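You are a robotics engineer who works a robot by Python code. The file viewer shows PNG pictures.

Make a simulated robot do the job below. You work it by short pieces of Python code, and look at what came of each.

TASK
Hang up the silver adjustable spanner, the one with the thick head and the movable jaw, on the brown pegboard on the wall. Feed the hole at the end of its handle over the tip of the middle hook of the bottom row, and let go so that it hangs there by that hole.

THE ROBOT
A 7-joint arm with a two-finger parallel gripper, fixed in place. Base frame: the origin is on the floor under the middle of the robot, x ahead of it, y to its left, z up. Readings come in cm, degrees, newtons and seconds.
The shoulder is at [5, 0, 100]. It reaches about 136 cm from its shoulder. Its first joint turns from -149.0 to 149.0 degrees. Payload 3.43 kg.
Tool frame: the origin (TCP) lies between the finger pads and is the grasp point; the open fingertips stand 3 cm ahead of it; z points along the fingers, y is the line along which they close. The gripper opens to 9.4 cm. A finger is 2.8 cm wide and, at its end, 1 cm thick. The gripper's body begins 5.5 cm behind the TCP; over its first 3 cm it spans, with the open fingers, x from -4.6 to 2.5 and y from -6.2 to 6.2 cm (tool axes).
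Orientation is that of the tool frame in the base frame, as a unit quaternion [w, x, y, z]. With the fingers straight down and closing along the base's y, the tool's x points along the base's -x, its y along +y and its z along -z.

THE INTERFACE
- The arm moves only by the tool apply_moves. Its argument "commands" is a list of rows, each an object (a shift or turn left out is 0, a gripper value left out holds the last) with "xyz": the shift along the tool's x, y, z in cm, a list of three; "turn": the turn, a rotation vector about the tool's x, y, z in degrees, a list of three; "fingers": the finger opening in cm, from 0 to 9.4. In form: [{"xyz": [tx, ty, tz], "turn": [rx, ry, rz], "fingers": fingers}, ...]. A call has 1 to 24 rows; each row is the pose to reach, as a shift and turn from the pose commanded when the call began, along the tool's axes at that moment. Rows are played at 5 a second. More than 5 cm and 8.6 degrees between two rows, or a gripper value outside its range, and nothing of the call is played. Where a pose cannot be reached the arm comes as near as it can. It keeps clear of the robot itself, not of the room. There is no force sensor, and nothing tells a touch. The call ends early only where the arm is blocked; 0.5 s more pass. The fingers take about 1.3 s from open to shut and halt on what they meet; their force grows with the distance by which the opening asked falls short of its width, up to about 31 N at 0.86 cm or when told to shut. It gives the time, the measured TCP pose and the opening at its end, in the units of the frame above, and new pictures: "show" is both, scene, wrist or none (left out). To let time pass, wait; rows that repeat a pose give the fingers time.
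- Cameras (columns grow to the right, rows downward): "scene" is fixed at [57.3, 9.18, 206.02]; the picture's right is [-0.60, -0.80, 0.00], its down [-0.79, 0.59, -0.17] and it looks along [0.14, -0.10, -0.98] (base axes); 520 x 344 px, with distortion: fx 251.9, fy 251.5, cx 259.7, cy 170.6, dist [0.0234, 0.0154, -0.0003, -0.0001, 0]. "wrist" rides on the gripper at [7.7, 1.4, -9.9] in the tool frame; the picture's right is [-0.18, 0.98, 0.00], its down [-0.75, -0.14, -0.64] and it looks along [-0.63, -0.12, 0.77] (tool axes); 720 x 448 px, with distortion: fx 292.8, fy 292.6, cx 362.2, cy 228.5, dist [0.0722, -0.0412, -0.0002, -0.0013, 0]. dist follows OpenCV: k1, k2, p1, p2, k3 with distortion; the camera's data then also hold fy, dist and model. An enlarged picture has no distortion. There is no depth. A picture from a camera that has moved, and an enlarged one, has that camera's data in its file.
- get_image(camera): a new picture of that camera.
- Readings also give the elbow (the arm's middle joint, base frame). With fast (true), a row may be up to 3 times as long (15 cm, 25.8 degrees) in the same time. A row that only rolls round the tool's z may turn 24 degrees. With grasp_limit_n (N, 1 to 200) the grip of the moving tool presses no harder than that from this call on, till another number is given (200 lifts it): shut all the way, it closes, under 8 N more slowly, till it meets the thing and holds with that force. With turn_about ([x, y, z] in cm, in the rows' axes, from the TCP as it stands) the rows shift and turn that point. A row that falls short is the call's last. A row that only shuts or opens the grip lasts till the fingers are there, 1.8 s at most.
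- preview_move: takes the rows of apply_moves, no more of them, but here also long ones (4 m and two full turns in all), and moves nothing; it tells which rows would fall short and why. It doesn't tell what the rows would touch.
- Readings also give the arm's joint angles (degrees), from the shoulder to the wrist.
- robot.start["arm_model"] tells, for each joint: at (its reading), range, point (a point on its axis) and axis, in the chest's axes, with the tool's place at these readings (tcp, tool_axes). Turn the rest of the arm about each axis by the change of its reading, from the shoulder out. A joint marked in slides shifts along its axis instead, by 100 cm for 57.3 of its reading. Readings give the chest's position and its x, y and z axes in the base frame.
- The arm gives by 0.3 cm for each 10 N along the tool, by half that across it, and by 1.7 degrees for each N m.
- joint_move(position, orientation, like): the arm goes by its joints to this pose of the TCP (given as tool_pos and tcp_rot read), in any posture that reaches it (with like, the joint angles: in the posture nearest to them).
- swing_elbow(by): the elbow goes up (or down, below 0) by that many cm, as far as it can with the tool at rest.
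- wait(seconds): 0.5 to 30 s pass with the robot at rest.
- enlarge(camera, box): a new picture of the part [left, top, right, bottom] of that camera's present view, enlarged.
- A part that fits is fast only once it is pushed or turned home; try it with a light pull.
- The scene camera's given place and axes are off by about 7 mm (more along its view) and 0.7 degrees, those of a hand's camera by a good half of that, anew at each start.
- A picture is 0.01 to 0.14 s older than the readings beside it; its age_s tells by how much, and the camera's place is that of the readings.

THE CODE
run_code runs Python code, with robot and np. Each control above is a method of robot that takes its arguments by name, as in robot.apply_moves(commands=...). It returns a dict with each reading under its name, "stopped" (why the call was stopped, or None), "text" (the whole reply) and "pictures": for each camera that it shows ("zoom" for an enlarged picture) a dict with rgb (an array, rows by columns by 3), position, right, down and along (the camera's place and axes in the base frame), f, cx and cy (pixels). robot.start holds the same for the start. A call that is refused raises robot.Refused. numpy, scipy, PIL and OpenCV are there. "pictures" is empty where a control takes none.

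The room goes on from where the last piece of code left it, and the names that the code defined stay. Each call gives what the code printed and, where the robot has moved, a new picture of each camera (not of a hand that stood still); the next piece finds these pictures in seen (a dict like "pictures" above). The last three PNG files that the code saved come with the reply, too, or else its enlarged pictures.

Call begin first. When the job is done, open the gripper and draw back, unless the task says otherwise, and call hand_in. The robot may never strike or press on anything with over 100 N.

Request:
begin()

```text
The code runs in /workdir/runs/start0.
clock: 0.0
tool_pos: [98.37, -0.6, 113.75]
tcp_rot: [0.0, 0.0, 1.0, 0.0]
opening: 9.38
joint angles: [0.4, 109.9, 15.0, 13.2, 0.0, -109.9, -0.4]
elbow: [88.83, -0.64, 130.28]
chest position: [0.05, 0.02, 99.98]
chest axes: [[1.0, 0.0, 0.0], [0.0, 1.0, 0.0], [0.0, 0.0, 1.0]]
at 0 s; pictures: scene, wrist
```

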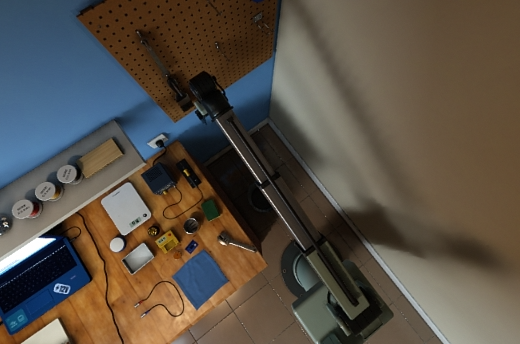

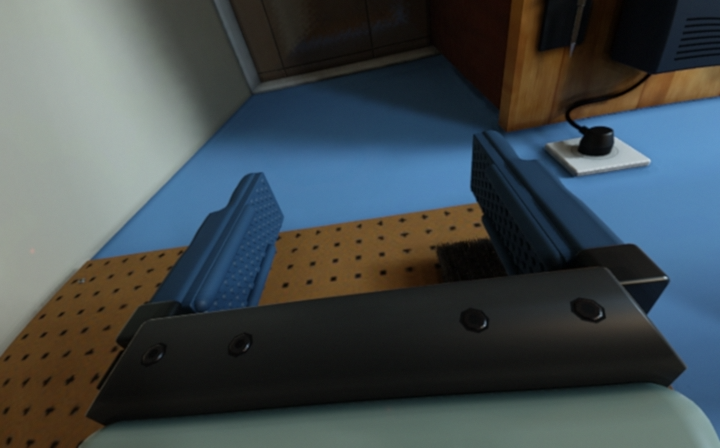

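```python
print({k:v for k,v in robot.start.items() if k not in('pictures',)})
for k,p in robot.start['pictures'].items():
    print(k,{a:b for a,b in p.items() if a!='rgb'})
r1=robot.enlarge(camera='scene',box=[160,190,290,290])
r2=robot.enlarge(camera='scene',box=[70,0,290,130])
r3=robot.enlarge(camera='scene',box=[60,120,290,344])
```

```text
{'stopped': None, 'text': 'clock: 0.0\ntool_pos: [98.37, -0.6, 113.75]\ntcp_rot: [0.0, 0.0, 1.0, 0.0]\nopening: 9.38\njoint angles: [0.4, 109.9, 15.0, 13.2, 0.0, -109.9, -0.4]\nelbow: [88.83, -0.64, 130.28]\nchest position: [0.05, 0.02, 99.98]\nchest axes: [[1.0, 0.0, 0.0], [0.0, 1.0, 0.0], [0.0, 0.0, 1.0]]', 'clock': 0.0, 'tool_pos': [98.37, -0.6, 113.75], 'tcp_rot': [0.0, 0.0, 1.0, 0.0], 'opening': 9.38, 'joint angles': [0.4, 109.9, 15.0, 13.2, 0.0, -109.9, -0.4], 'elbow': [88.83, -0.64, 130.28], 'chest position': [0.05, 0.02, 99.98], 'chest axes': [[1.0, 0.0, 0.0], [0.0, 1.0, 0.0], [0.0, 0.0, 1.0]], 'arm_model': {'at': [0.38, 109.86, 14.95, 13.24, 0.0, -109.85, -0.38], 'range': [[-147.0, 147.0], [38.0, 138.0], [0.0, 19.0], [0.0, 19.0], [-164.0, 164.0], [-115.0, 115.0], [-172.0, 172.0]], 'point': [[5.0, 0.0, -13.0], [5.0, 0.0, 0.0], [65.28, -0.4, 21.77], [88.89, -0.56, 30.3], [88.89, -0.56, 30.3], [98.3, -0.62, 33.69], [98.3, -0.62, 27.19]], 'axis': [[0.0, 0.0, -1.0], [-0.0066, -1.0, 0.0], [0.9405, -0.0062, 0.3397], [0.9405, -0.0062, 0.3397], [0.9405, -0.0062, 0.3397], [-0.0067, -1.0, 0.0001], [0.0001, -0.0001, -1.0]], 'slides': [False, False, True, True, False, False, False], 'tcp': [98.3, -0.62, 13.69], 'tool_axes': [[-1.0, 0.0, -0.0001], [0.0, 1.0, -0.0001], [0.0001, -0.0001, -1.0]]}}
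scene {'position': array([ 57.3 ,   9.18, 206.02]), 'right': array([-0.5969, -0.8023,  0.    ]), 'down': array([-0.7902,  0.5879, -0.1731]), 'along': array([ 0.1389, -0.1033, -0.9849]), 'f': 251.9, 'cx': 259.7, 'cy': 170.6, 'fy': 251.5, 'dist': array([ 0.0234,  0.0154, -0.0003, -0.0001,  0.    ]), 'model': 'radial', 'age_s': 0.022}
wrist {'position': array([ 90.58,   0.79, 123.64]), 'right': array([ 1.839e-01,  9.829e-01, -7.000e-04]), 'down': array([ 0.7538, -0.1406,  0.6419]), 'along': array([ 0.6308, -0.1186, -0.7668]), 'f': 292.8, 'cx': 362.2, 'cy': 228.5, 'fy': 292.6, 'dist': array([ 0.0722, -0.0412, -0.0002, -0.0013,  0.    ]), 'model': 'radial', 'age_s': 0.041}
at 0 s; pictures: 002_zoom.png, 003_zoom.png, 004_zoom.png
```

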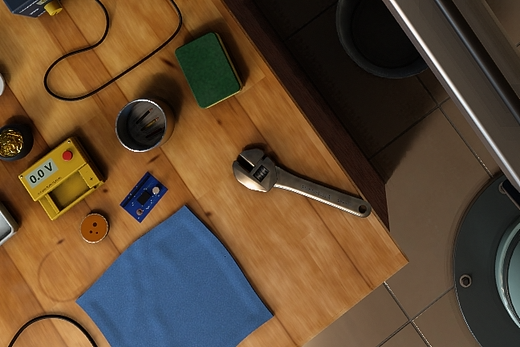

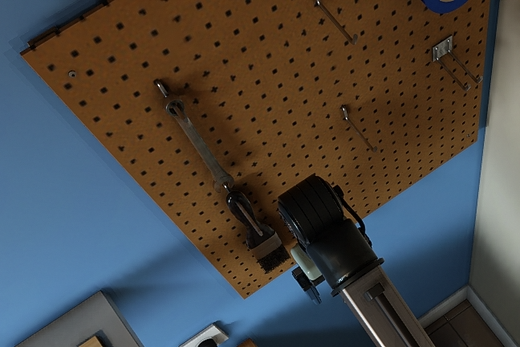

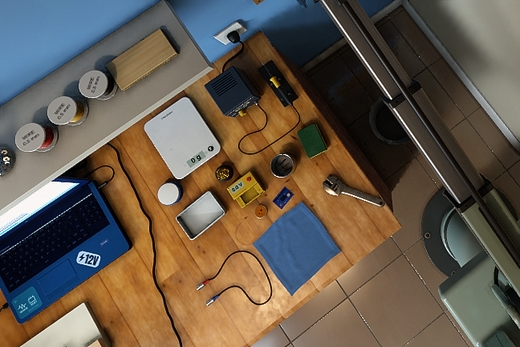

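```python
import cv2, json
from scipy.spatial.transform import Rotation as Rot
from PIL import Image
np.set_printoptions(precision=3,suppress=True)
def ray(p,uv):
    u,v=uv
    fy=p.get('fy',p['f'])
    if p.get('dist') is not None and np.any(np.array(p['dist'])!=0):
        K=np.array([[p['f'],0,p['cx']],[0,fy,p['cy']],[0,0,1.]])
        x,y=cv2.undistortPointsIter(np.array([[[u,v]]],float),K,np.array(p['dist'],float),None,None,(3,100,1e-9))[0,0]
    else:
        x,y=(u-p['cx'])/p['f'],(v-p['cy'])/fy
    d=x*np.array(p['right'])+y*np.array(p['down'])+np.array(p['along'])
    return np.array(p['position'],float),d/np.linalg.norm(d)
def hit(p,uv,axis=2,val=0):
    o,d=ray(p,uv); return o+d*(val-o[axis])/d[axis]
def proj(p,X):
    X=np.atleast_2d(np.array(X,float))-p['position']
    c=np.stack([X@p['right'],X@p['down'],X@p['along']],1)
    K=np.array([[p['f'],0,p['cx']],[0,p.get('fy',p['f']),p['cy']],[0,0,1.]])
    d=np.array(p['dist'],float) if p.get('dist') is not None else np.zeros(5)
    return cv2.projectPoints(c,np.zeros(3),np.zeros(3),K,d)[0][:,0]
def tri(obs):
    A=np.zeros((3,3));b=np.zeros(3);rs=[]
    for p,uv in obs:
        o,d=ray(p,uv);M=np.eye(3)-np.outer(d,d);A+=M;b+=M@o;rs.append((o,M))
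    X=np.linalg.solve(A,b)
    return X,[round(float(np.linalg.norm(M@(X-o))),3) for o,M in rs]
def q2R(q): return Rot.from_quat([q[1],q[2],q[3],q[0]]).as_matrix()
def R2q(R):
    q=Rot.from_matrix(R).as_quat(); return [float(q[3]),float(q[0]),float(q[1]),float(q[2])]
S0=robot.start['pictures']['scene'];W0=robot.start['pictures']['wrist']
print({k:v for k,v in r1['pictures']['zoom'].items() if k!='rgb'})
Z1=r1['pictures']['zoom'];Z2=r2['pictures']['zoom'];Z3=r3['pictures']['zoom']
print('bench corner',tri([(Z3,(259,30)),(W0,(503,132))]))
print('plug',tri([(Z3,(233,37)),(W0,(597,140))]))
print('board corner',tri([(Z2,(478,141)),(W0,(88,261))]))
print('floor corner',hit(S0,(269,119)),hit(W0,(252,92)))
for z in (72,75,80): print(z,hit(Z1,(363,209),2,z),hit(Z1,(240,160),2,z),hit(Z1,(408,262),2,z))
r4=robot.enlarge(camera='scene',box=[190,0,290,66])
r5=robot.enlarge(camera='scene',box=[205,218,275,264])
```

```text
{'position': array([ 57.3 ,   9.18, 206.02]), 'right': array([-0.597, -0.802,  0.   ]), 'down': array([-0.79 ,  0.588, -0.173]), 'along': array([ 0.139, -0.103, -0.985]), 'f': 877.0, 'cx': 379.9, 'cy': -67.4, 'age_s': 0.022}
bench corner (array([116.64 ,  21.543,  72.097]), [0.926, 0.926])
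plug (array([113.438,  28.162,  85.875]), [0.903, 0.903])
board corner (array([113.185, -40.568,  95.559]), [0.534, 0.534])
floor corner [117.801 -45.798   0.   ] [116.103 -47.77    0.   ]
72 [44.582 21.744 72.   ] [61.103 32.231 72.   ] [34.703 20.899 72.   ]
75 [44.867 21.463 75.   ] [61.018 31.715 75.   ] [35.209 20.637 75.   ]
80 [45.341 20.994 80.   ] [60.876 30.855 80.   ] [36.052 20.2   80.   ]
at 0 s; pictures: 005_zoom.png, 006_zoom.png
```

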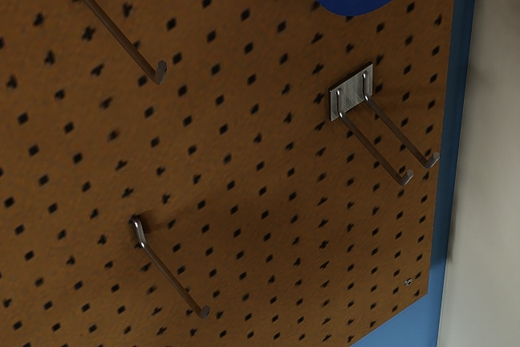

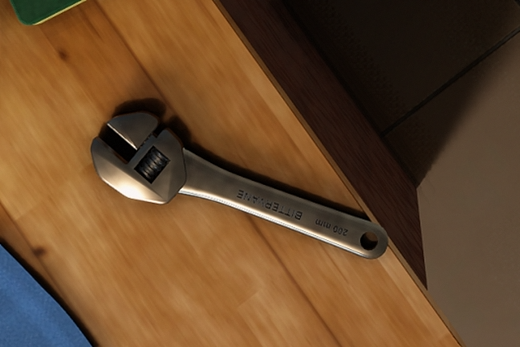

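```python
class St: pass
st=St(); st.p=np.array(robot.start['tool_pos'],float); st.R=q2R(robot.start['tcp_rot']); st.last=robot.start
def rows_to(p1,R1,p0=None,R0=None,step=3.0,ang=6.0,fingers=None,base=None,ease=True):
    p0=st.p if p0 is None else p0; R0=st.R if R0 is None else R0
    bp,bR=(st.p,st.R) if base is None else base
    rv=Rot.from_matrix(R0.T@R1).as_rotvec()
    n=int(max(1,np.ceil(np.linalg.norm(p1-p0)/step),np.ceil(np.degrees(np.linalg.norm(rv))/ang)))
    out=[]
    for i in range(1,n+1):
        s=i/n
        out.append((p0+(p1-p0)*s,R0@Rot.from_rotvec(rv*s).as_matrix()))
    return out
def mk(poses,fingers=None):
    rows=[]
    for p,R in poses:
        r={'xyz':[float(x) for x in st.R.T@(p-st.p)],'turn':[float(x) for x in np.degrees(Rot.from_matrix(st.R.T@R).as_rotvec())]}
        if fingers is not None: r['fingers']=fingers
        rows.append(r)
    return rows
def rep(r):
    print('t',r['clock'],'pos',r['tool_pos'],'rot',r['tcp_rot'],'open',r['opening'],'J',r['joint angles'],'stopped',r['stopped'])
def play(poses,fingers=None,show=None,quiet=False,**kw):
    r=None
    for i in range(0,len(poses),24):
        ch=poses[i:i+24]
        a=dict(commands=mk(ch,fingers),**kw)
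        if show and i+24>=len(poses): a['show']=show
        r=robot.apply_moves(**a); st.last=r
        e=np.linalg.norm(np.array(r['tool_pos'])-ch[-1][0]); ea=np.degrees(Rot.from_matrix(q2R(r['tcp_rot']).T@ch[-1][1]).magnitude())
        if r['stopped'] or e>1.0 or ea>3:
            print('!!!',e,ea,r['text']); st.p=np.array(r['tool_pos'],float); st.R=q2R(r['tcp_rot'])
            raise RuntimeError('short')
        st.p,st.R=ch[-1][0].copy(),ch[-1][1].copy()
    if not quiet: rep(r)
    return r
def go(p=None,R=None,step=3.0,ang=6.0,fingers=None,show=None,quiet=False,**kw):
    p=st.p if p is None else np.array(p,float); R=st.R if R is None else R
    return play(rows_to(p,R,step=step,ang=ang),fingers,show,quiet,**kw)
def pre(p,R):
    r=robot.preview_move(commands=mk([(np.array(p,float),R)])); print(r['text']); return r
def Rx(a): return Rot.from_euler('x',a,degrees=True).as_matrix()
def Ry(a): return Rot.from_euler('y',a,degrees=True).as_matrix()
def Rz(a): return Rot.from_euler('z',a,degrees=True).as_matrix()
Rdown=q2R([0,0,1,0])
go([68,-5,113.75])
go([72,-8,118],Ry(-55)@Rdown)
```

```text
!!! 19.96484410157014 0.11459152082900123 clock: 1.2
tool_pos: [87.78, -2.29, 113.7]
tcp_rot: [0.001, 0.0, 1.0, 0.0]
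opening: 9.38
joint angles: [1.6, 112.1, 12.1, 10.4, 0.0, -112.0, -1.6]
elbow: [78.42, -1.98, 130.11]
out of reach, approached as far as the arm can: row 4 (row 4: the arm would meet the robot's body; short by 0.6 cm and 0.0 degrees)
joints allow a turn about the tool's z of: [170.0, 0.0]
chest position: [0.05, 0.02, 99.98]
chest axes: [[1.0, 0.0, 0.0], [0.0, 1.0, 0.0], [0.0, 0.0, 1.0]]
Traceback (most recent call last):
  File "code3", line 46, in <module>
    go([68,-5,113.75])
    ~~^^^^^^^^^^^^^^^^
  File "code3", line 39, in go
    return play(rows_to(p,R,step=step,ang=ang),fingers,show,quiet,**kw)
  File "code3", line 33, in play
    raise RuntimeError('short')
RuntimeError: short
at 1 s; pictures: scene, wrist
```

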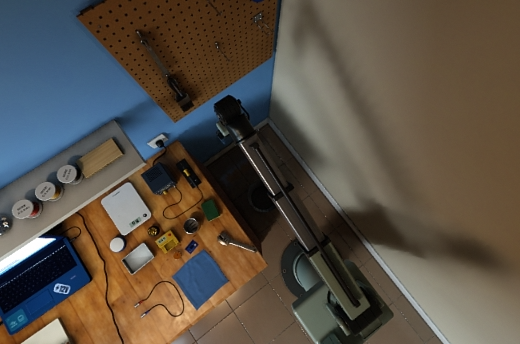

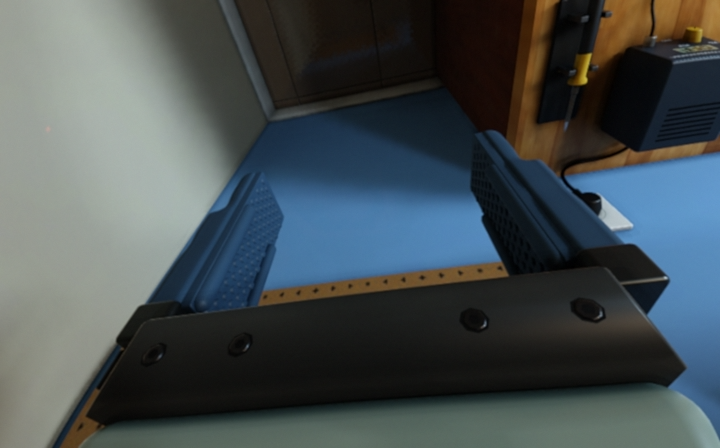

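```python
st.R=Rdown.copy()
pre([80,-6,116],Ry(-55)@Rdown)
go([80,-6,116],Ry(-55)@Rdown)
```

```text
every row is in reach
t 3.6 pos [80.08, -5.93, 116.04] rot [0.46, -0.001, 0.888, 0.0] open 9.38 J [5.8, 115.1, 5.1, 3.5, 5.5, -60.5, -6.2] stopped None
at 4 s; pictures: scene, wrist
```

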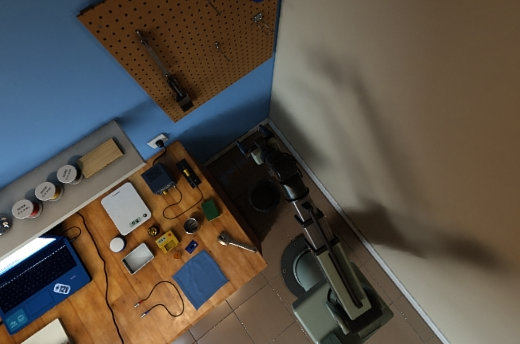

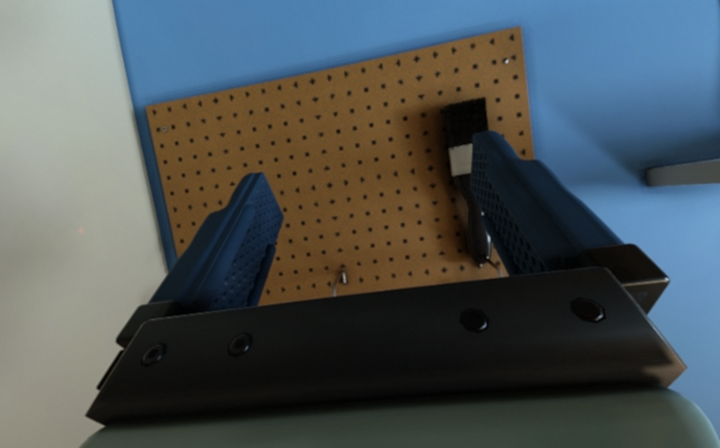

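```python
V=[]
V.append(dict(seen))
print(tri([(Z2,(478,141)),(seen['wrist'],(147,105))]), tri([(Z2,(245,298)),(seen['wrist'],(521,27))]))
pre([82,-6,138],Ry(-62)@Rdown)
r=go([82,-6,138],Ry(-62)@Rdown,show='both')
V.append(r['pictures'])
```

```text
(array([114.255, -41.349,  94.261]), [0.296, 0.296]) (array([114.274,  15.928,  94.328]), [0.586, 0.586])
every row is in reach
t 5.6 pos [81.89, -5.73, 138.19] rot [0.515, 0.001, 0.857, 0.001] open 9.38 J [5.5, 128.6, 8.2, 6.8, 5.4, -66.8, -4.6] stopped None
at 6 s; pictures: scene, wrist
```

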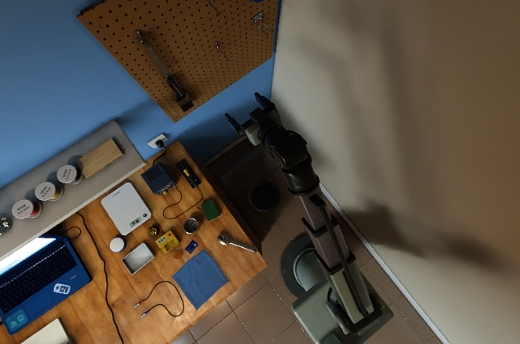

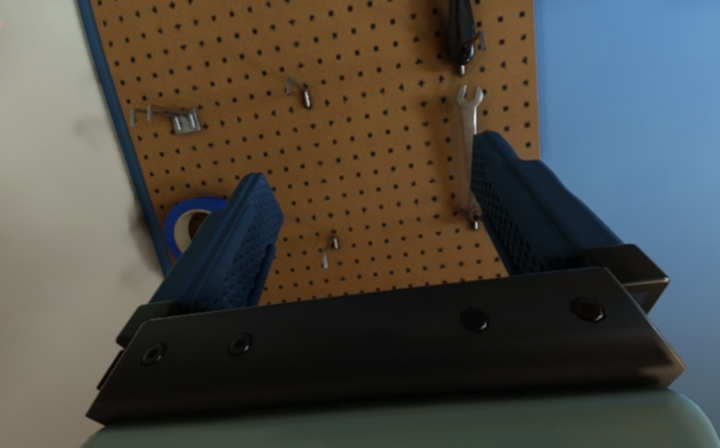

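```python
r=robot.wait(seconds=0.5); rep(r)
za=robot.enlarge(camera='wrist',box=[240,55,360,130])['pictures']['zoom']
zb=robot.enlarge(camera='scene',box=[195,28,247,62])['pictures']['zoom']
print({k:v for k,v in za.items() if k!='rgb'},za['rgb'].shape)
print({k:v for k,v in zb.items() if k!='rgb'},zb['rgb'].shape)
```

```text
t 6.1 pos [81.88, -5.73, 138.14] rot [0.515, -0.001, 0.857, 0.001] open 9.38 J [5.5, 128.6, 8.2, 6.7, 5.4, -66.7, -4.6] stopped None
{'position': array([ 69.48,  -4.15, 136.  ]), 'right': array([0.086, 0.983, 0.166]), 'down': array([-0.215, -0.144,  0.966]), 'along': array([ 0.973, -0.119,  0.199]), 'f': 1788.8, 'cx': 732.4, 'cy': 1040.4, 'age_s': 0.035} (450, 720, 3)
{'position': array([ 57.3 ,   9.18, 206.02]), 'right': array([-0.597, -0.802,  0.   ]), 'down': array([-0.79 ,  0.588, -0.173]), 'along': array([ 0.139, -0.103, -0.985]), 'f': 2535.7, 'cx': 646.5, 'cy': 1429.2, 'age_s': 0.016} (347, 520, 3)
at 6 s; pictures: scene, wrist, 016_zoom.png, 017_zoom.png
```

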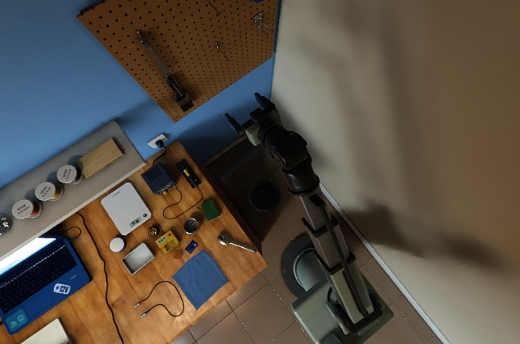

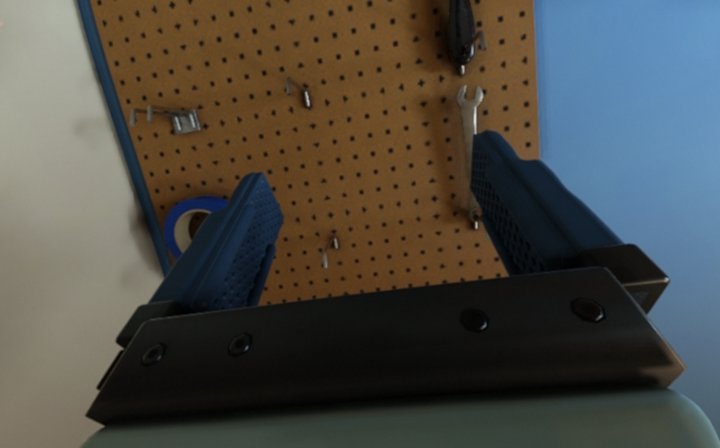

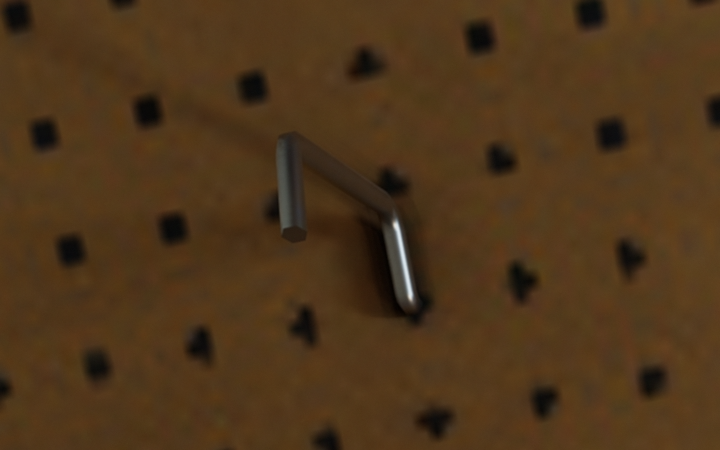

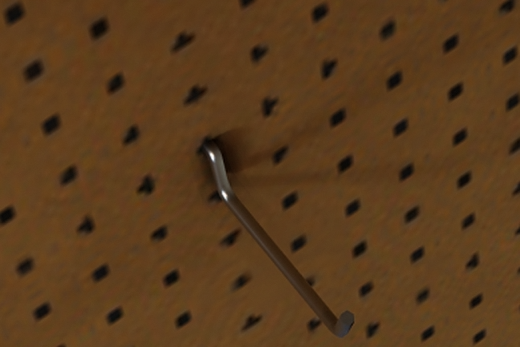

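```python
for n,a,b in [('tip',(294,234),(346,324)),('bend',(288,141),(337,331)),('root',(390,210),(225,195)),('top',(408,303),(211,146))]:
    print(n,tri([(za,a),(zb,b)]))
def zoom_at(X,w=120,cam='wrist',pic=None):
    if pic is None: pic=robot.get_image(camera=cam)['pictures'][cam]
    u,v=proj(pic,X)[0]
    H,W=pic['rgb'].shape[:2]; h=w*H/W
    l=int(round(np.clip(u-w/2,0,W-w))); t=int(round(np.clip(v-h/2,0,H-h)))
    return robot.enlarge(camera=cam,box=[l,t,l+int(w),t+int(h)])['pictures']['zoom']
pre([92,8,133],Rz(-30)@Ry(-62)@Rdown)
pre([92,-32,133],Rz(30)@Ry(-62)@Rdown)
```

```text
tip (array([105.773, -14.164, 126.406]), [0.192, 0.192])
bend (array([106.973, -14.291, 124.398]), [0.149, 0.149])
root (array([113.877, -14.172, 124.185]), [0.082, 0.082])
top (array([114.367, -14.296, 126.165]), [0.068, 0.068])
every row is in reach
every row is in reach
at 6 s; pictures: scene, wrist
```

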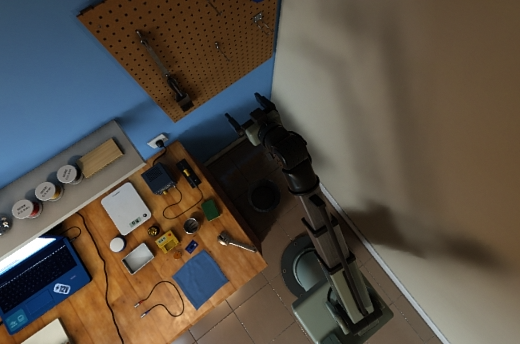

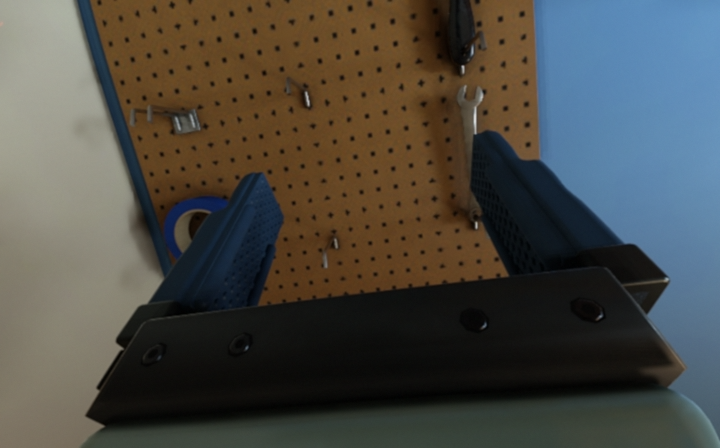

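```python
HK=np.array([108,-14.2,125.])
CAL=[]
def snap(X=None,w=120):
    r=robot.wait(seconds=0.5)
    g=robot.get_image(camera='wrist')
    d=dict(p=np.array(r['tool_pos']),R=q2R(r['tcp_rot']),J=r['joint angles'],pic=g['pictures']['wrist'],cmd=(st.p.copy(),st.R.copy()))
    if X is not None: d['z']=zoom_at(X,w,pic=d['pic'])
    rep(r); print('  err',d['p']-st.p,np.degrees(Rot.from_matrix(d['R']@st.R.T).as_rotvec()))
    return d
CAL.append(snap())
CAL[-1]['z']=za
go([94,2,133],Rz(-30)@Ry(-62)@Rdown)
CAL.append(snap(HK))
go([90,-14,131],Rz(0)@Ry(-62)@Rdown)
CAL.append(snap(HK))
go([94,-27,131],Rz(25)@Ry(-62)@Rdown)
CAL.append(snap(HK))
```

```text
t 6.6 pos [81.88, -5.73, 138.14] rot [0.515, -0.001, 0.857, 0.001] open 9.38 J [5.5, 128.6, 8.2, 6.7, 5.4, -66.6, -4.6] stopped None
  err [-0.12  0.27  0.14] [ 0.039 -0.006  0.157]
t 8.3 pos [94.1, 2.1, 133.0] rot [0.498, 0.222, 0.828, -0.133] open 9.38 J [-8.5, 119.6, 11.0, 9.5, -36.3, -68.3, 35.7] stopped None
t 8.8 pos [94.07, 2.08, 133.02] rot [0.498, 0.221, 0.828, -0.133] open 9.38 J [-8.5, 119.6, 11.0, 9.5, -36.2, -68.2, 35.6] stopped None
  err [0.07 0.08 0.02] [-0.032 -0.041  0.107]
t 10.6 pos [90.07, -13.85, 130.92] rot [0.516, 0.0, 0.856, 0.001] open 9.38 J [11.6, 120.3, 9.2, 7.8, 12.1, -59.2, -11.7] stopped None
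t 11.1 pos [90.07, -13.83, 130.92] rot [0.516, 0.0, 0.857, 0.001] open 9.38 J [11.6, 120.3, 9.2, 7.8, 12.0, -59.2, -11.6] stopped None
  err [ 0.07  0.17 -0.08] [ 0.098 -0.104  0.059]
t 12.5 pos [93.9, -26.86, 131.05] rot [0.504, -0.186, 0.836, 0.112] open 9.38 J [25.2, 116.6, 12.2, 10.8, 45.5, -72.8, -46.1] stopped None
t 13.0 pos [93.9, -26.86, 131.08] rot [0.504, -0.185, 0.837, 0.11] open 9.38 J [25.2, 116.6, 12.2, 10.8, 45.3, -72.7, -46.0] stopped None
  err [-0.1   0.14  0.08] [-0.088 -0.128 -0.153]
at 13 s; pictures: scene, wrist, 027_zoom.png, 031_zoom.png, 035_zoom.png
```

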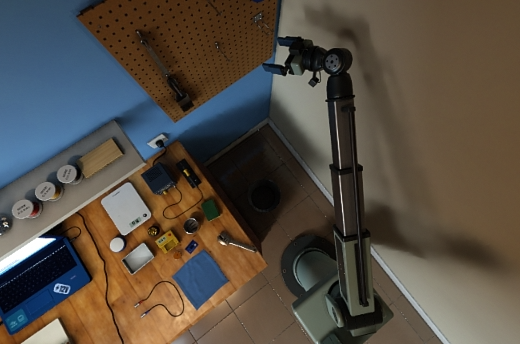

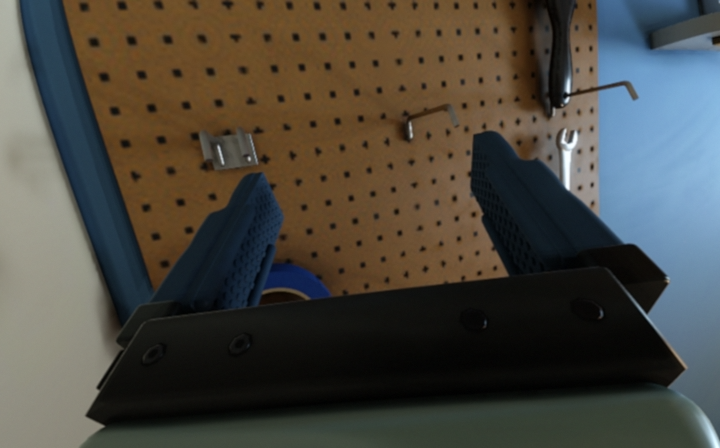

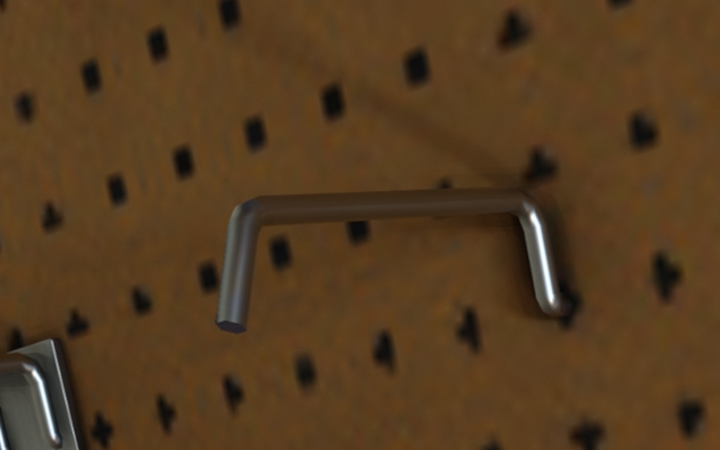

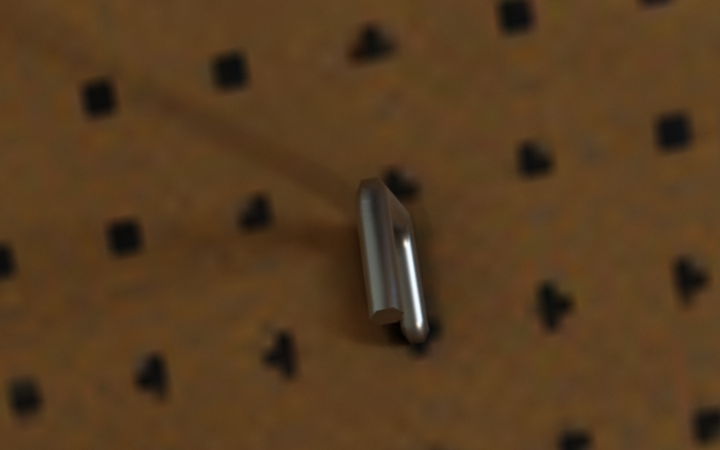

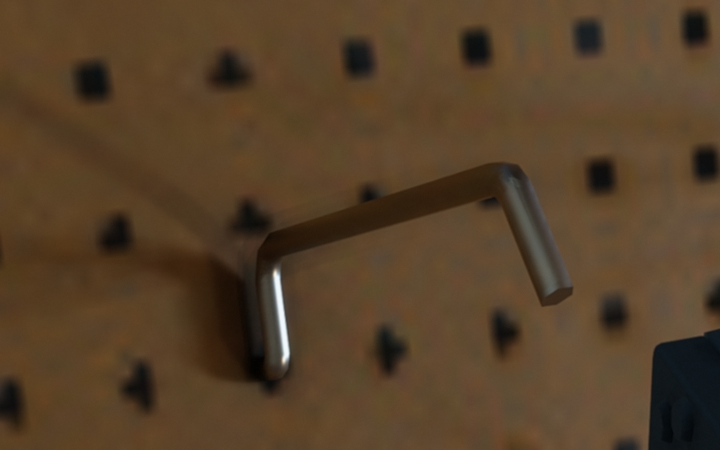

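```python
obsH={'tip':[(294,234),(231,326),(386,316),(557,296)],
'bend':[(288,143),(246,212),(372,192),(511,177)],
'root':[(390,210),(528,200),(398,220),(269,247)],
'top':[(408,303),(549,304),(416,332),(277,367)]}
for n,o in obsH.items():
    print(n,tri([(c['z'],uv) for c,uv in zip(CAL,o)]))
# camera in tool
for c in CAL:
    p=c['pic']; print(c['R'].T@(p['position']-c['p']),c['R'].T@p['right'],c['R'].T@p['down'],c['R'].T@p['along'])
```

```text
tip (array([104.071, -13.757, 126.834]), [0.129, 0.129, 0.038, 0.098])
bend (array([104.865, -13.732, 125.039]), [0.149, 0.127, 0.04, 0.097])
root (array([111.988, -13.705, 124.607]), [0.149, 0.113, 0.039, 0.092])
top (array([112.124, -13.736, 126.614]), [0.127, 0.138, 0.004, 0.08])
[ 7.704  1.613 -9.931] [-0.187  0.982  0.001] [-0.752 -0.143 -0.644] [-0.632 -0.122  0.765]
[  7.824   1.591 -10.138] [-0.185  0.983 -0.001] [-0.754 -0.143 -0.641] [-0.63  -0.118  0.768]
[ 7.702  1.529 -9.884] [-0.186  0.982  0.002] [-0.753 -0.142 -0.643] [-0.631 -0.121  0.766]
[ 7.727  1.453 -9.975] [-0.186  0.983 -0.004] [-0.752 -0.145 -0.643] [-0.632 -0.116  0.766]
at 13 s; pictures: none, as the robot has not moved
```

```python
go([80,-10,122],Rz(10)@Ry(-50)@Rdown)
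pre([70,15,108],Rz(20)@Ry(-25)@Rdown)
go([70,15,108],Rz(20)@Ry(-25)@Rdown)
pre([52,26,92],Rz(33)@Rdown)
go([52,26,92],Rz(33)@Rdown)
SP=[snap()]
```

```text
t 15.0 pos [79.96, -10.01, 121.86] rot [0.421, -0.08, 0.903, 0.037] open 9.38 J [12.0, 119.6, 6.5, 5.2, 17.6, -72.5, -20.1] stopped None
every row is in reach
t 17.6 pos [70.15, 15.17, 108.04] rot [0.214, -0.17, 0.961, 0.036] open 9.38 J [-12.1, 114.1, 4.6, 3.4, 3.2, -89.2, -7.3] stopped None
every row is in reach
t 19.9 pos [52.03, 26.17, 92.18] rot [0.002, -0.283, 0.959, -0.001] open 9.38 J [-29.1, 102.7, 2.0, 0.9, -0.2, -102.5, -3.9] stopped None
t 20.4 pos [52.04, 26.19, 92.2] rot [0.001, -0.284, 0.959, 0.001] open 9.38 J [-29.1, 102.7, 2.0, 0.9, 0.1, -102.7, -3.8] stopped None
  err [0.04 0.19 0.2 ] [ 0.142 -0.077 -0.008]
at 20 s; pictures: scene, wrist
```

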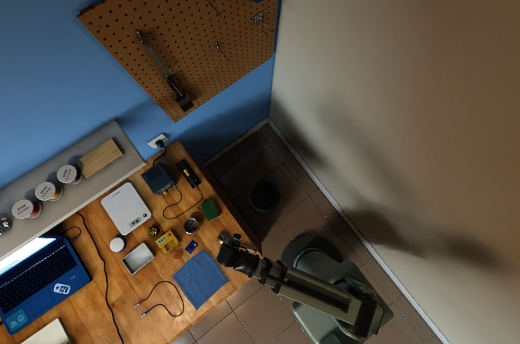

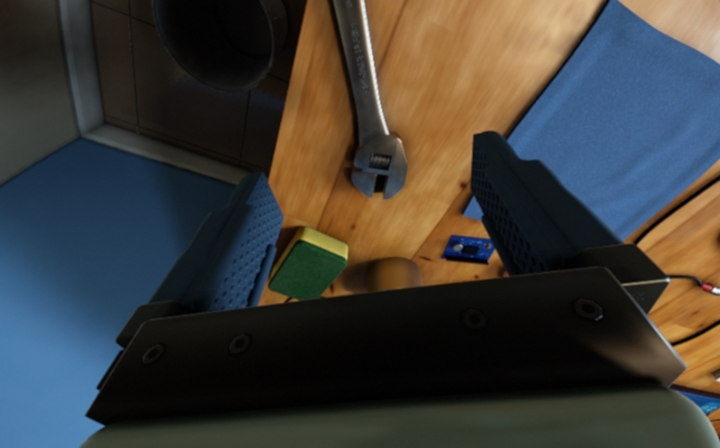

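```python
SPC=np.array([52,26,73.])
SP[0]['z']=robot.enlarge(camera='wrist',box=[215,0,535,200])['pictures']['zoom']
go([54,21,88],Rz(115)@Rdown)
SP.append(snap(SPC,w=300))
```

```text
t 23.6 pos [54.13, 21.17, 87.85] rot [-0.001, 0.844, -0.537, -0.001] open 9.38 J [-23.3, 98.6, 1.6, 0.6, 0.0, -98.5, -91.8] stopped None
t 24.1 pos [54.15, 21.18, 87.82] rot [-0.001, 0.843, -0.537, -0.001] open 9.38 J [-23.3, 98.6, 1.6, 0.6, 0.0, -98.4, -91.7] stopped None
  err [ 0.15  0.18 -0.18] [0.158 0.035 0.005]
at 24 s; pictures: scene, wrist, 045_zoom.png, 049_zoom.png
```

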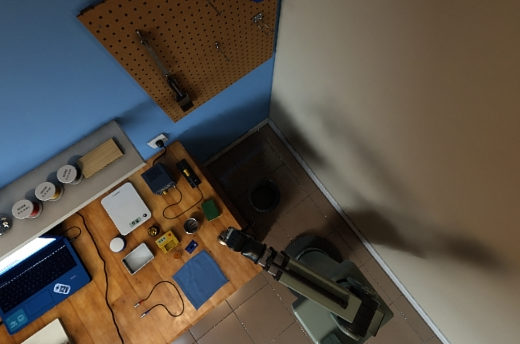

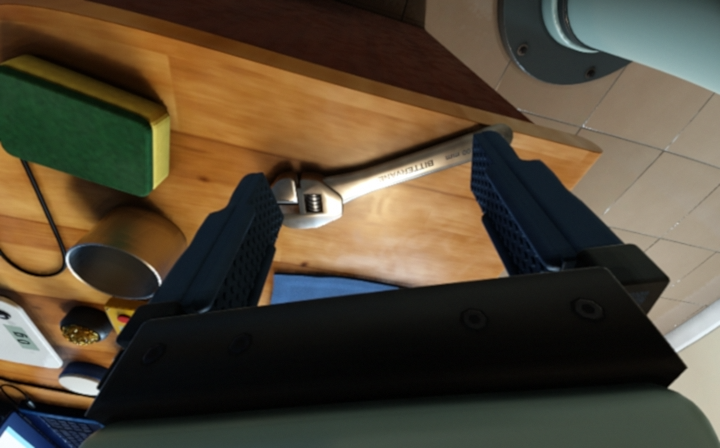

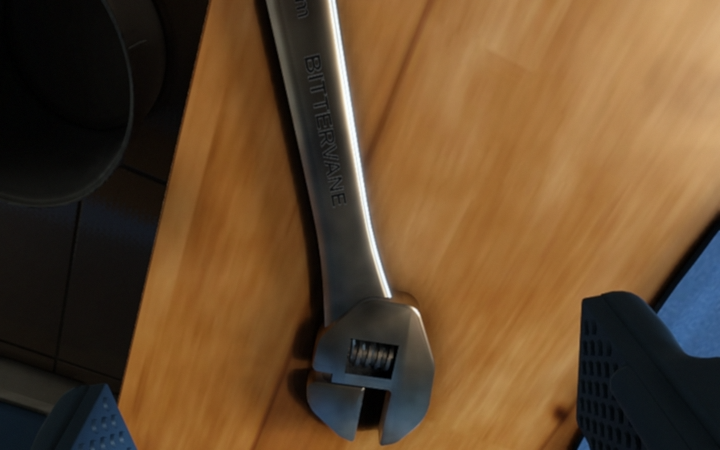

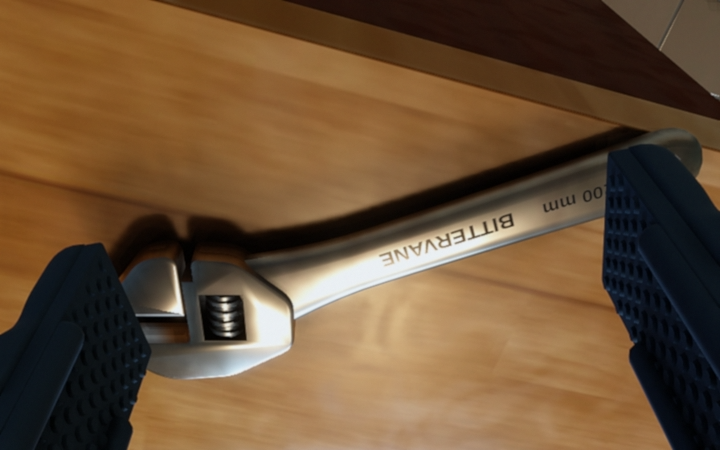

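```python
go([52,30,88],Rz(-55)@Rdown)
SP.append(snap(SPC,w=300))
```

```text
t 30.7 pos [51.97, 30.02, 87.94] rot [0.002, 0.464, 0.886, -0.002] open 9.38 J [-32.8, 98.1, 2.3, 1.4, -0.3, -98.3, 88.0] stopped None
t 31.2 pos [52.0, 30.05, 87.95] rot [0.002, 0.463, 0.886, -0.002] open 9.38 J [-32.8, 98.1, 2.3, 1.4, -0.3, -98.2, 88.0] stopped None
  err [ 0.    0.05 -0.05] [-0.309 -0.097 -0.181]
at 31 s; pictures: scene, wrist, 055_zoom.png
```

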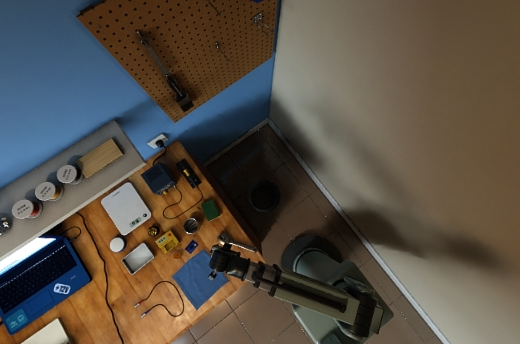

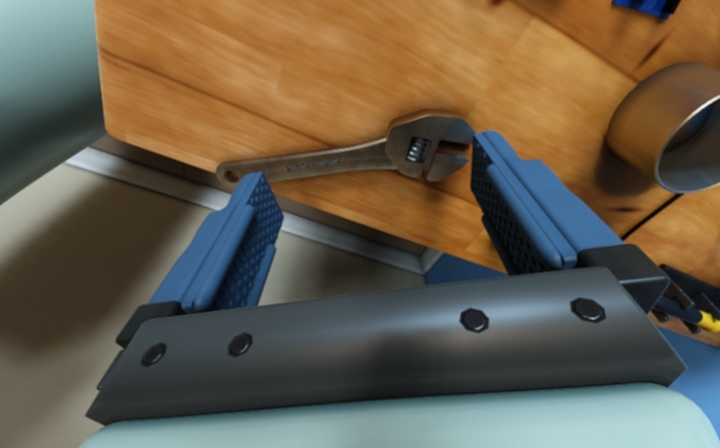

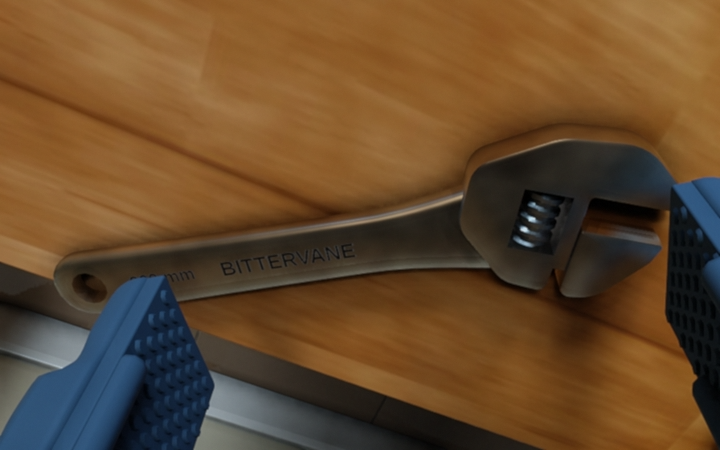

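```python
z0,z1,z2=[s['z'] for s in SP]
print('B',tri([(z0,(312,57)),(z1,(513,220)),(z2,(221,269))]))
print('E',tri([(z0,(338,206)),(z1,(380,260)),(z2,(355,250))]))
print('win corner a',tri([(z0,(350,338)),(z1,(241,295)),(z2,(511,247))]))
print('win corner b',tri([(z0,(397,345)),(z1,(246,340)),(z2,(524,190))]))
print('bench corner',tri([(SP[1]['pic'],(602,152)),(SP[2]['pic'],(107,134))]))
go([52.5,24,84],Rz(-55)@Rdown)
SP.append(snap([49,24,73],w=300))
```

```text
B (array([47.612, 23.503, 75.489]), [0.16, 0.316, 0.381])
E (array([51.599, 26.138, 75.509]), [0.151, 0.289, 0.409])
win corner a (array([56.199, 28.614, 75.904]), [0.207, 0.283, 0.479])
win corner b (array([55.65 , 30.539, 75.987]), [0.155, 0.251, 0.395])
bench corner (array([33.705, 19.615, 74.116]), [0.25, 0.25])
t 32.2 pos [52.46, 24.25, 84.14] rot [0.001, 0.462, 0.887, -0.002] open 9.38 J [-27.2, 94.5, 1.4, 0.6, -0.2, -94.6, 82.3] stopped None
t 32.7 pos [52.46, 24.22, 84.12] rot [0.0, 0.462, 0.887, -0.002] open 9.38 J [-27.1, 94.5, 1.4, 0.5, -0.2, -94.6, 82.3] stopped None
  err [-0.04  0.22  0.12] [-0.203  0.106 -0.026]
at 33 s; pictures: scene, wrist, 060_zoom.png
```

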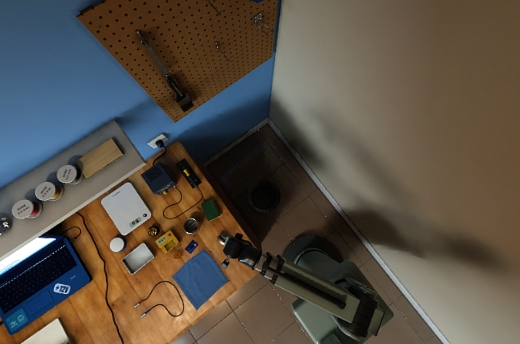

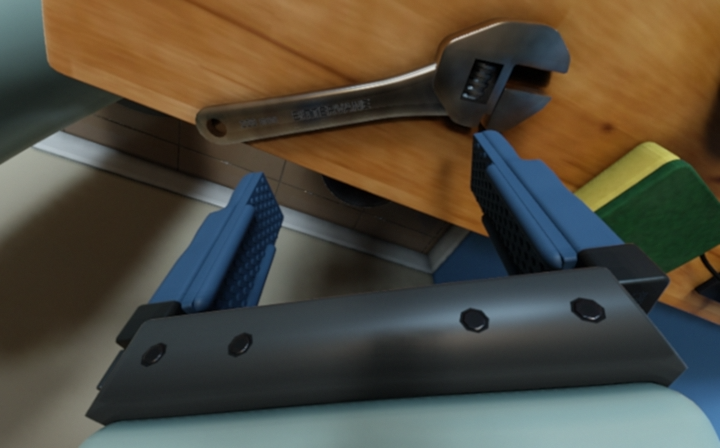

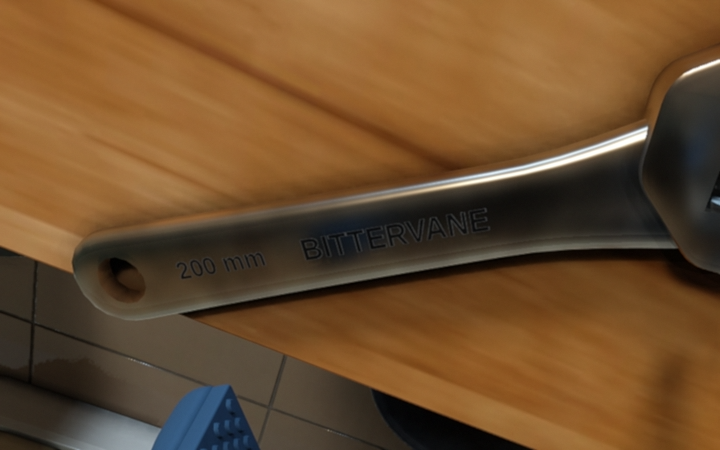

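```python
from scipy import ndimage as ndi
from scipy.optimize import least_squares
def holes(pic):
    im=pic['rgb'].astype(float); g=im[...,0]
    bg=ndi.median_filter(g,size=17)
    bgb=ndi.median_filter(im[...,2],size=17)
    brown=(bg>45)&(bg>1.8*bgb)
    d=np.clip(1-g/np.maximum(bg,1),0,1)
    m=(d>0.3)&ndi.binary_erosion(brown,iterations=3)
    lab,n=ndi.label(m); out=[]
    for i,s in enumerate(ndi.find_objects(lab)):
        a=(lab[s]==i+1).sum(); h=s[0].stop-s[0].start; w=s[1].stop-s[1].start
        if a<5 or h>16 or w>16 or s[0].start<3 or s[1].start<3: continue
        s2=(slice(s[0].start-1,s[0].stop+1),slice(s[1].start-1,s[1].stop+1))
        ww=np.clip(d[s2]-0.12,0,1); cy,cx=ndi.center_of_mass(ww)
        out.append((cx+s2[1].start,cy+s2[0].start))
    return np.array(out)
import matplotlib; matplotlib.use('Agg'); import matplotlib.pyplot as plt
plt.figure(figsize=(12,9))
for c in CAL:
    c['h']=holes(c['pic']); P=np.array([hit(c['pic'],uv,0,112.6) for uv in c['h']]); c['hP']=P
    plt.plot(P[:,1],P[:,2],'.'); print(len(P))
plt.axis('equal'); plt.grid(); plt.savefig('h.png')
```

```text
Traceback (most recent call last):
  File "code14", line 19, in <module>
    import matplotlib; matplotlib.use('Agg'); import matplotlib.pyplot as plt
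    ^^^^^^^^^^^^^^^^^
ModuleNotFoundError: No module named 'matplotlib'
at 33 s; pictures: none, as the robot has not moved
```

```python
img=np.full((900,1000,3),255,np.uint8)
cols=[(255,0,0),(0,160,0),(0,0,255),(0,0,0)]
for c,col in zip(CAL,cols):
    c['h']=holes(c['pic']); P=np.array([hit(c['pic'],uv,0,112.6) for uv in c['h']]); c['hP']=P
    print(len(P))
    for x in P: cv2.circle(img,(int((20-x[1])*15),int((155-x[2])*15)),2,col,-1)
Image.fromarray(img).save('h.png')
```

```text
252
217
180
145
at 33 s; pictures: h.png
```

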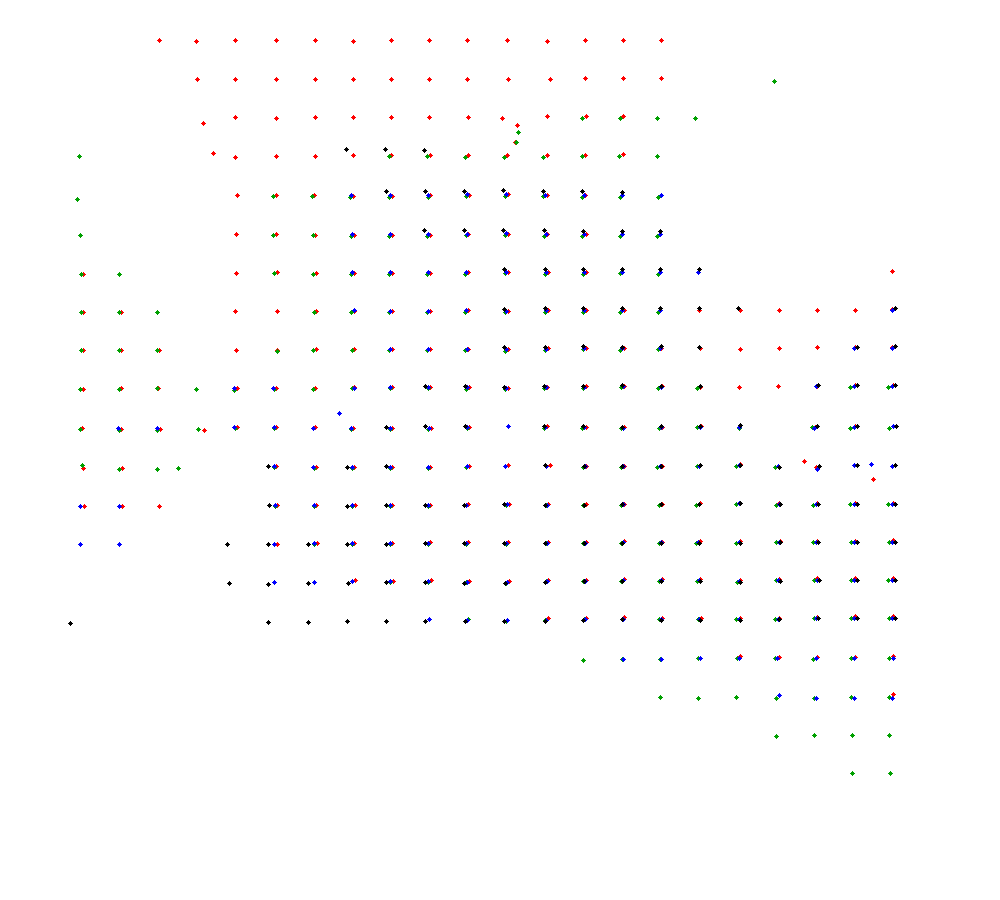

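```python
def rect(pic,z,x0=32,x1=72,y0=16,y1=48,s=20):
    xs=np.arange(x0,x1,1/s); ys=np.arange(y1,y0,-1/s)
    X,Y=np.meshgrid(xs,ys); P=np.stack([X.ravel(),Y.ravel(),np.full(X.size,z)],1)
    Q=P-pic['position']; c=np.stack([Q@pic['right'],Q@pic['down'],Q@pic['along']],1)
    x=c[:,0]/c[:,2]; y=c[:,1]/c[:,2]; bad=(c[:,2]<=0.1)|(x*x+y*y>2.2)
    if pic.get('dist') is not None:
        k1,k2,p1,p2,k3=pic['dist']; r2=x*x+y*y; f=1+k1*r2+k2*r2*r2
        x,y=x*f+2*p1*x*y+p2*(r2+2*x*x), y*f+p1*(r2+2*y*y)+2*p2*x*y
    u=x*pic['f']+pic['cx']; v=y*pic.get('fy',pic['f'])+pic['cy']; u[bad]=-100
    return cv2.remap(pic['rgb'],u.reshape(X.shape).astype(np.float32),v.reshape(X.shape).astype(np.float32),cv2.INTER_CUBIC)
RS=[rect(s['pic'],74.7) for s in SP]
Image.fromarray(np.vstack([np.hstack(RS[:2]),np.hstack(RS[2:4])])).save('rs.png')
```

```text
at 33 s; pictures: rs.png
```

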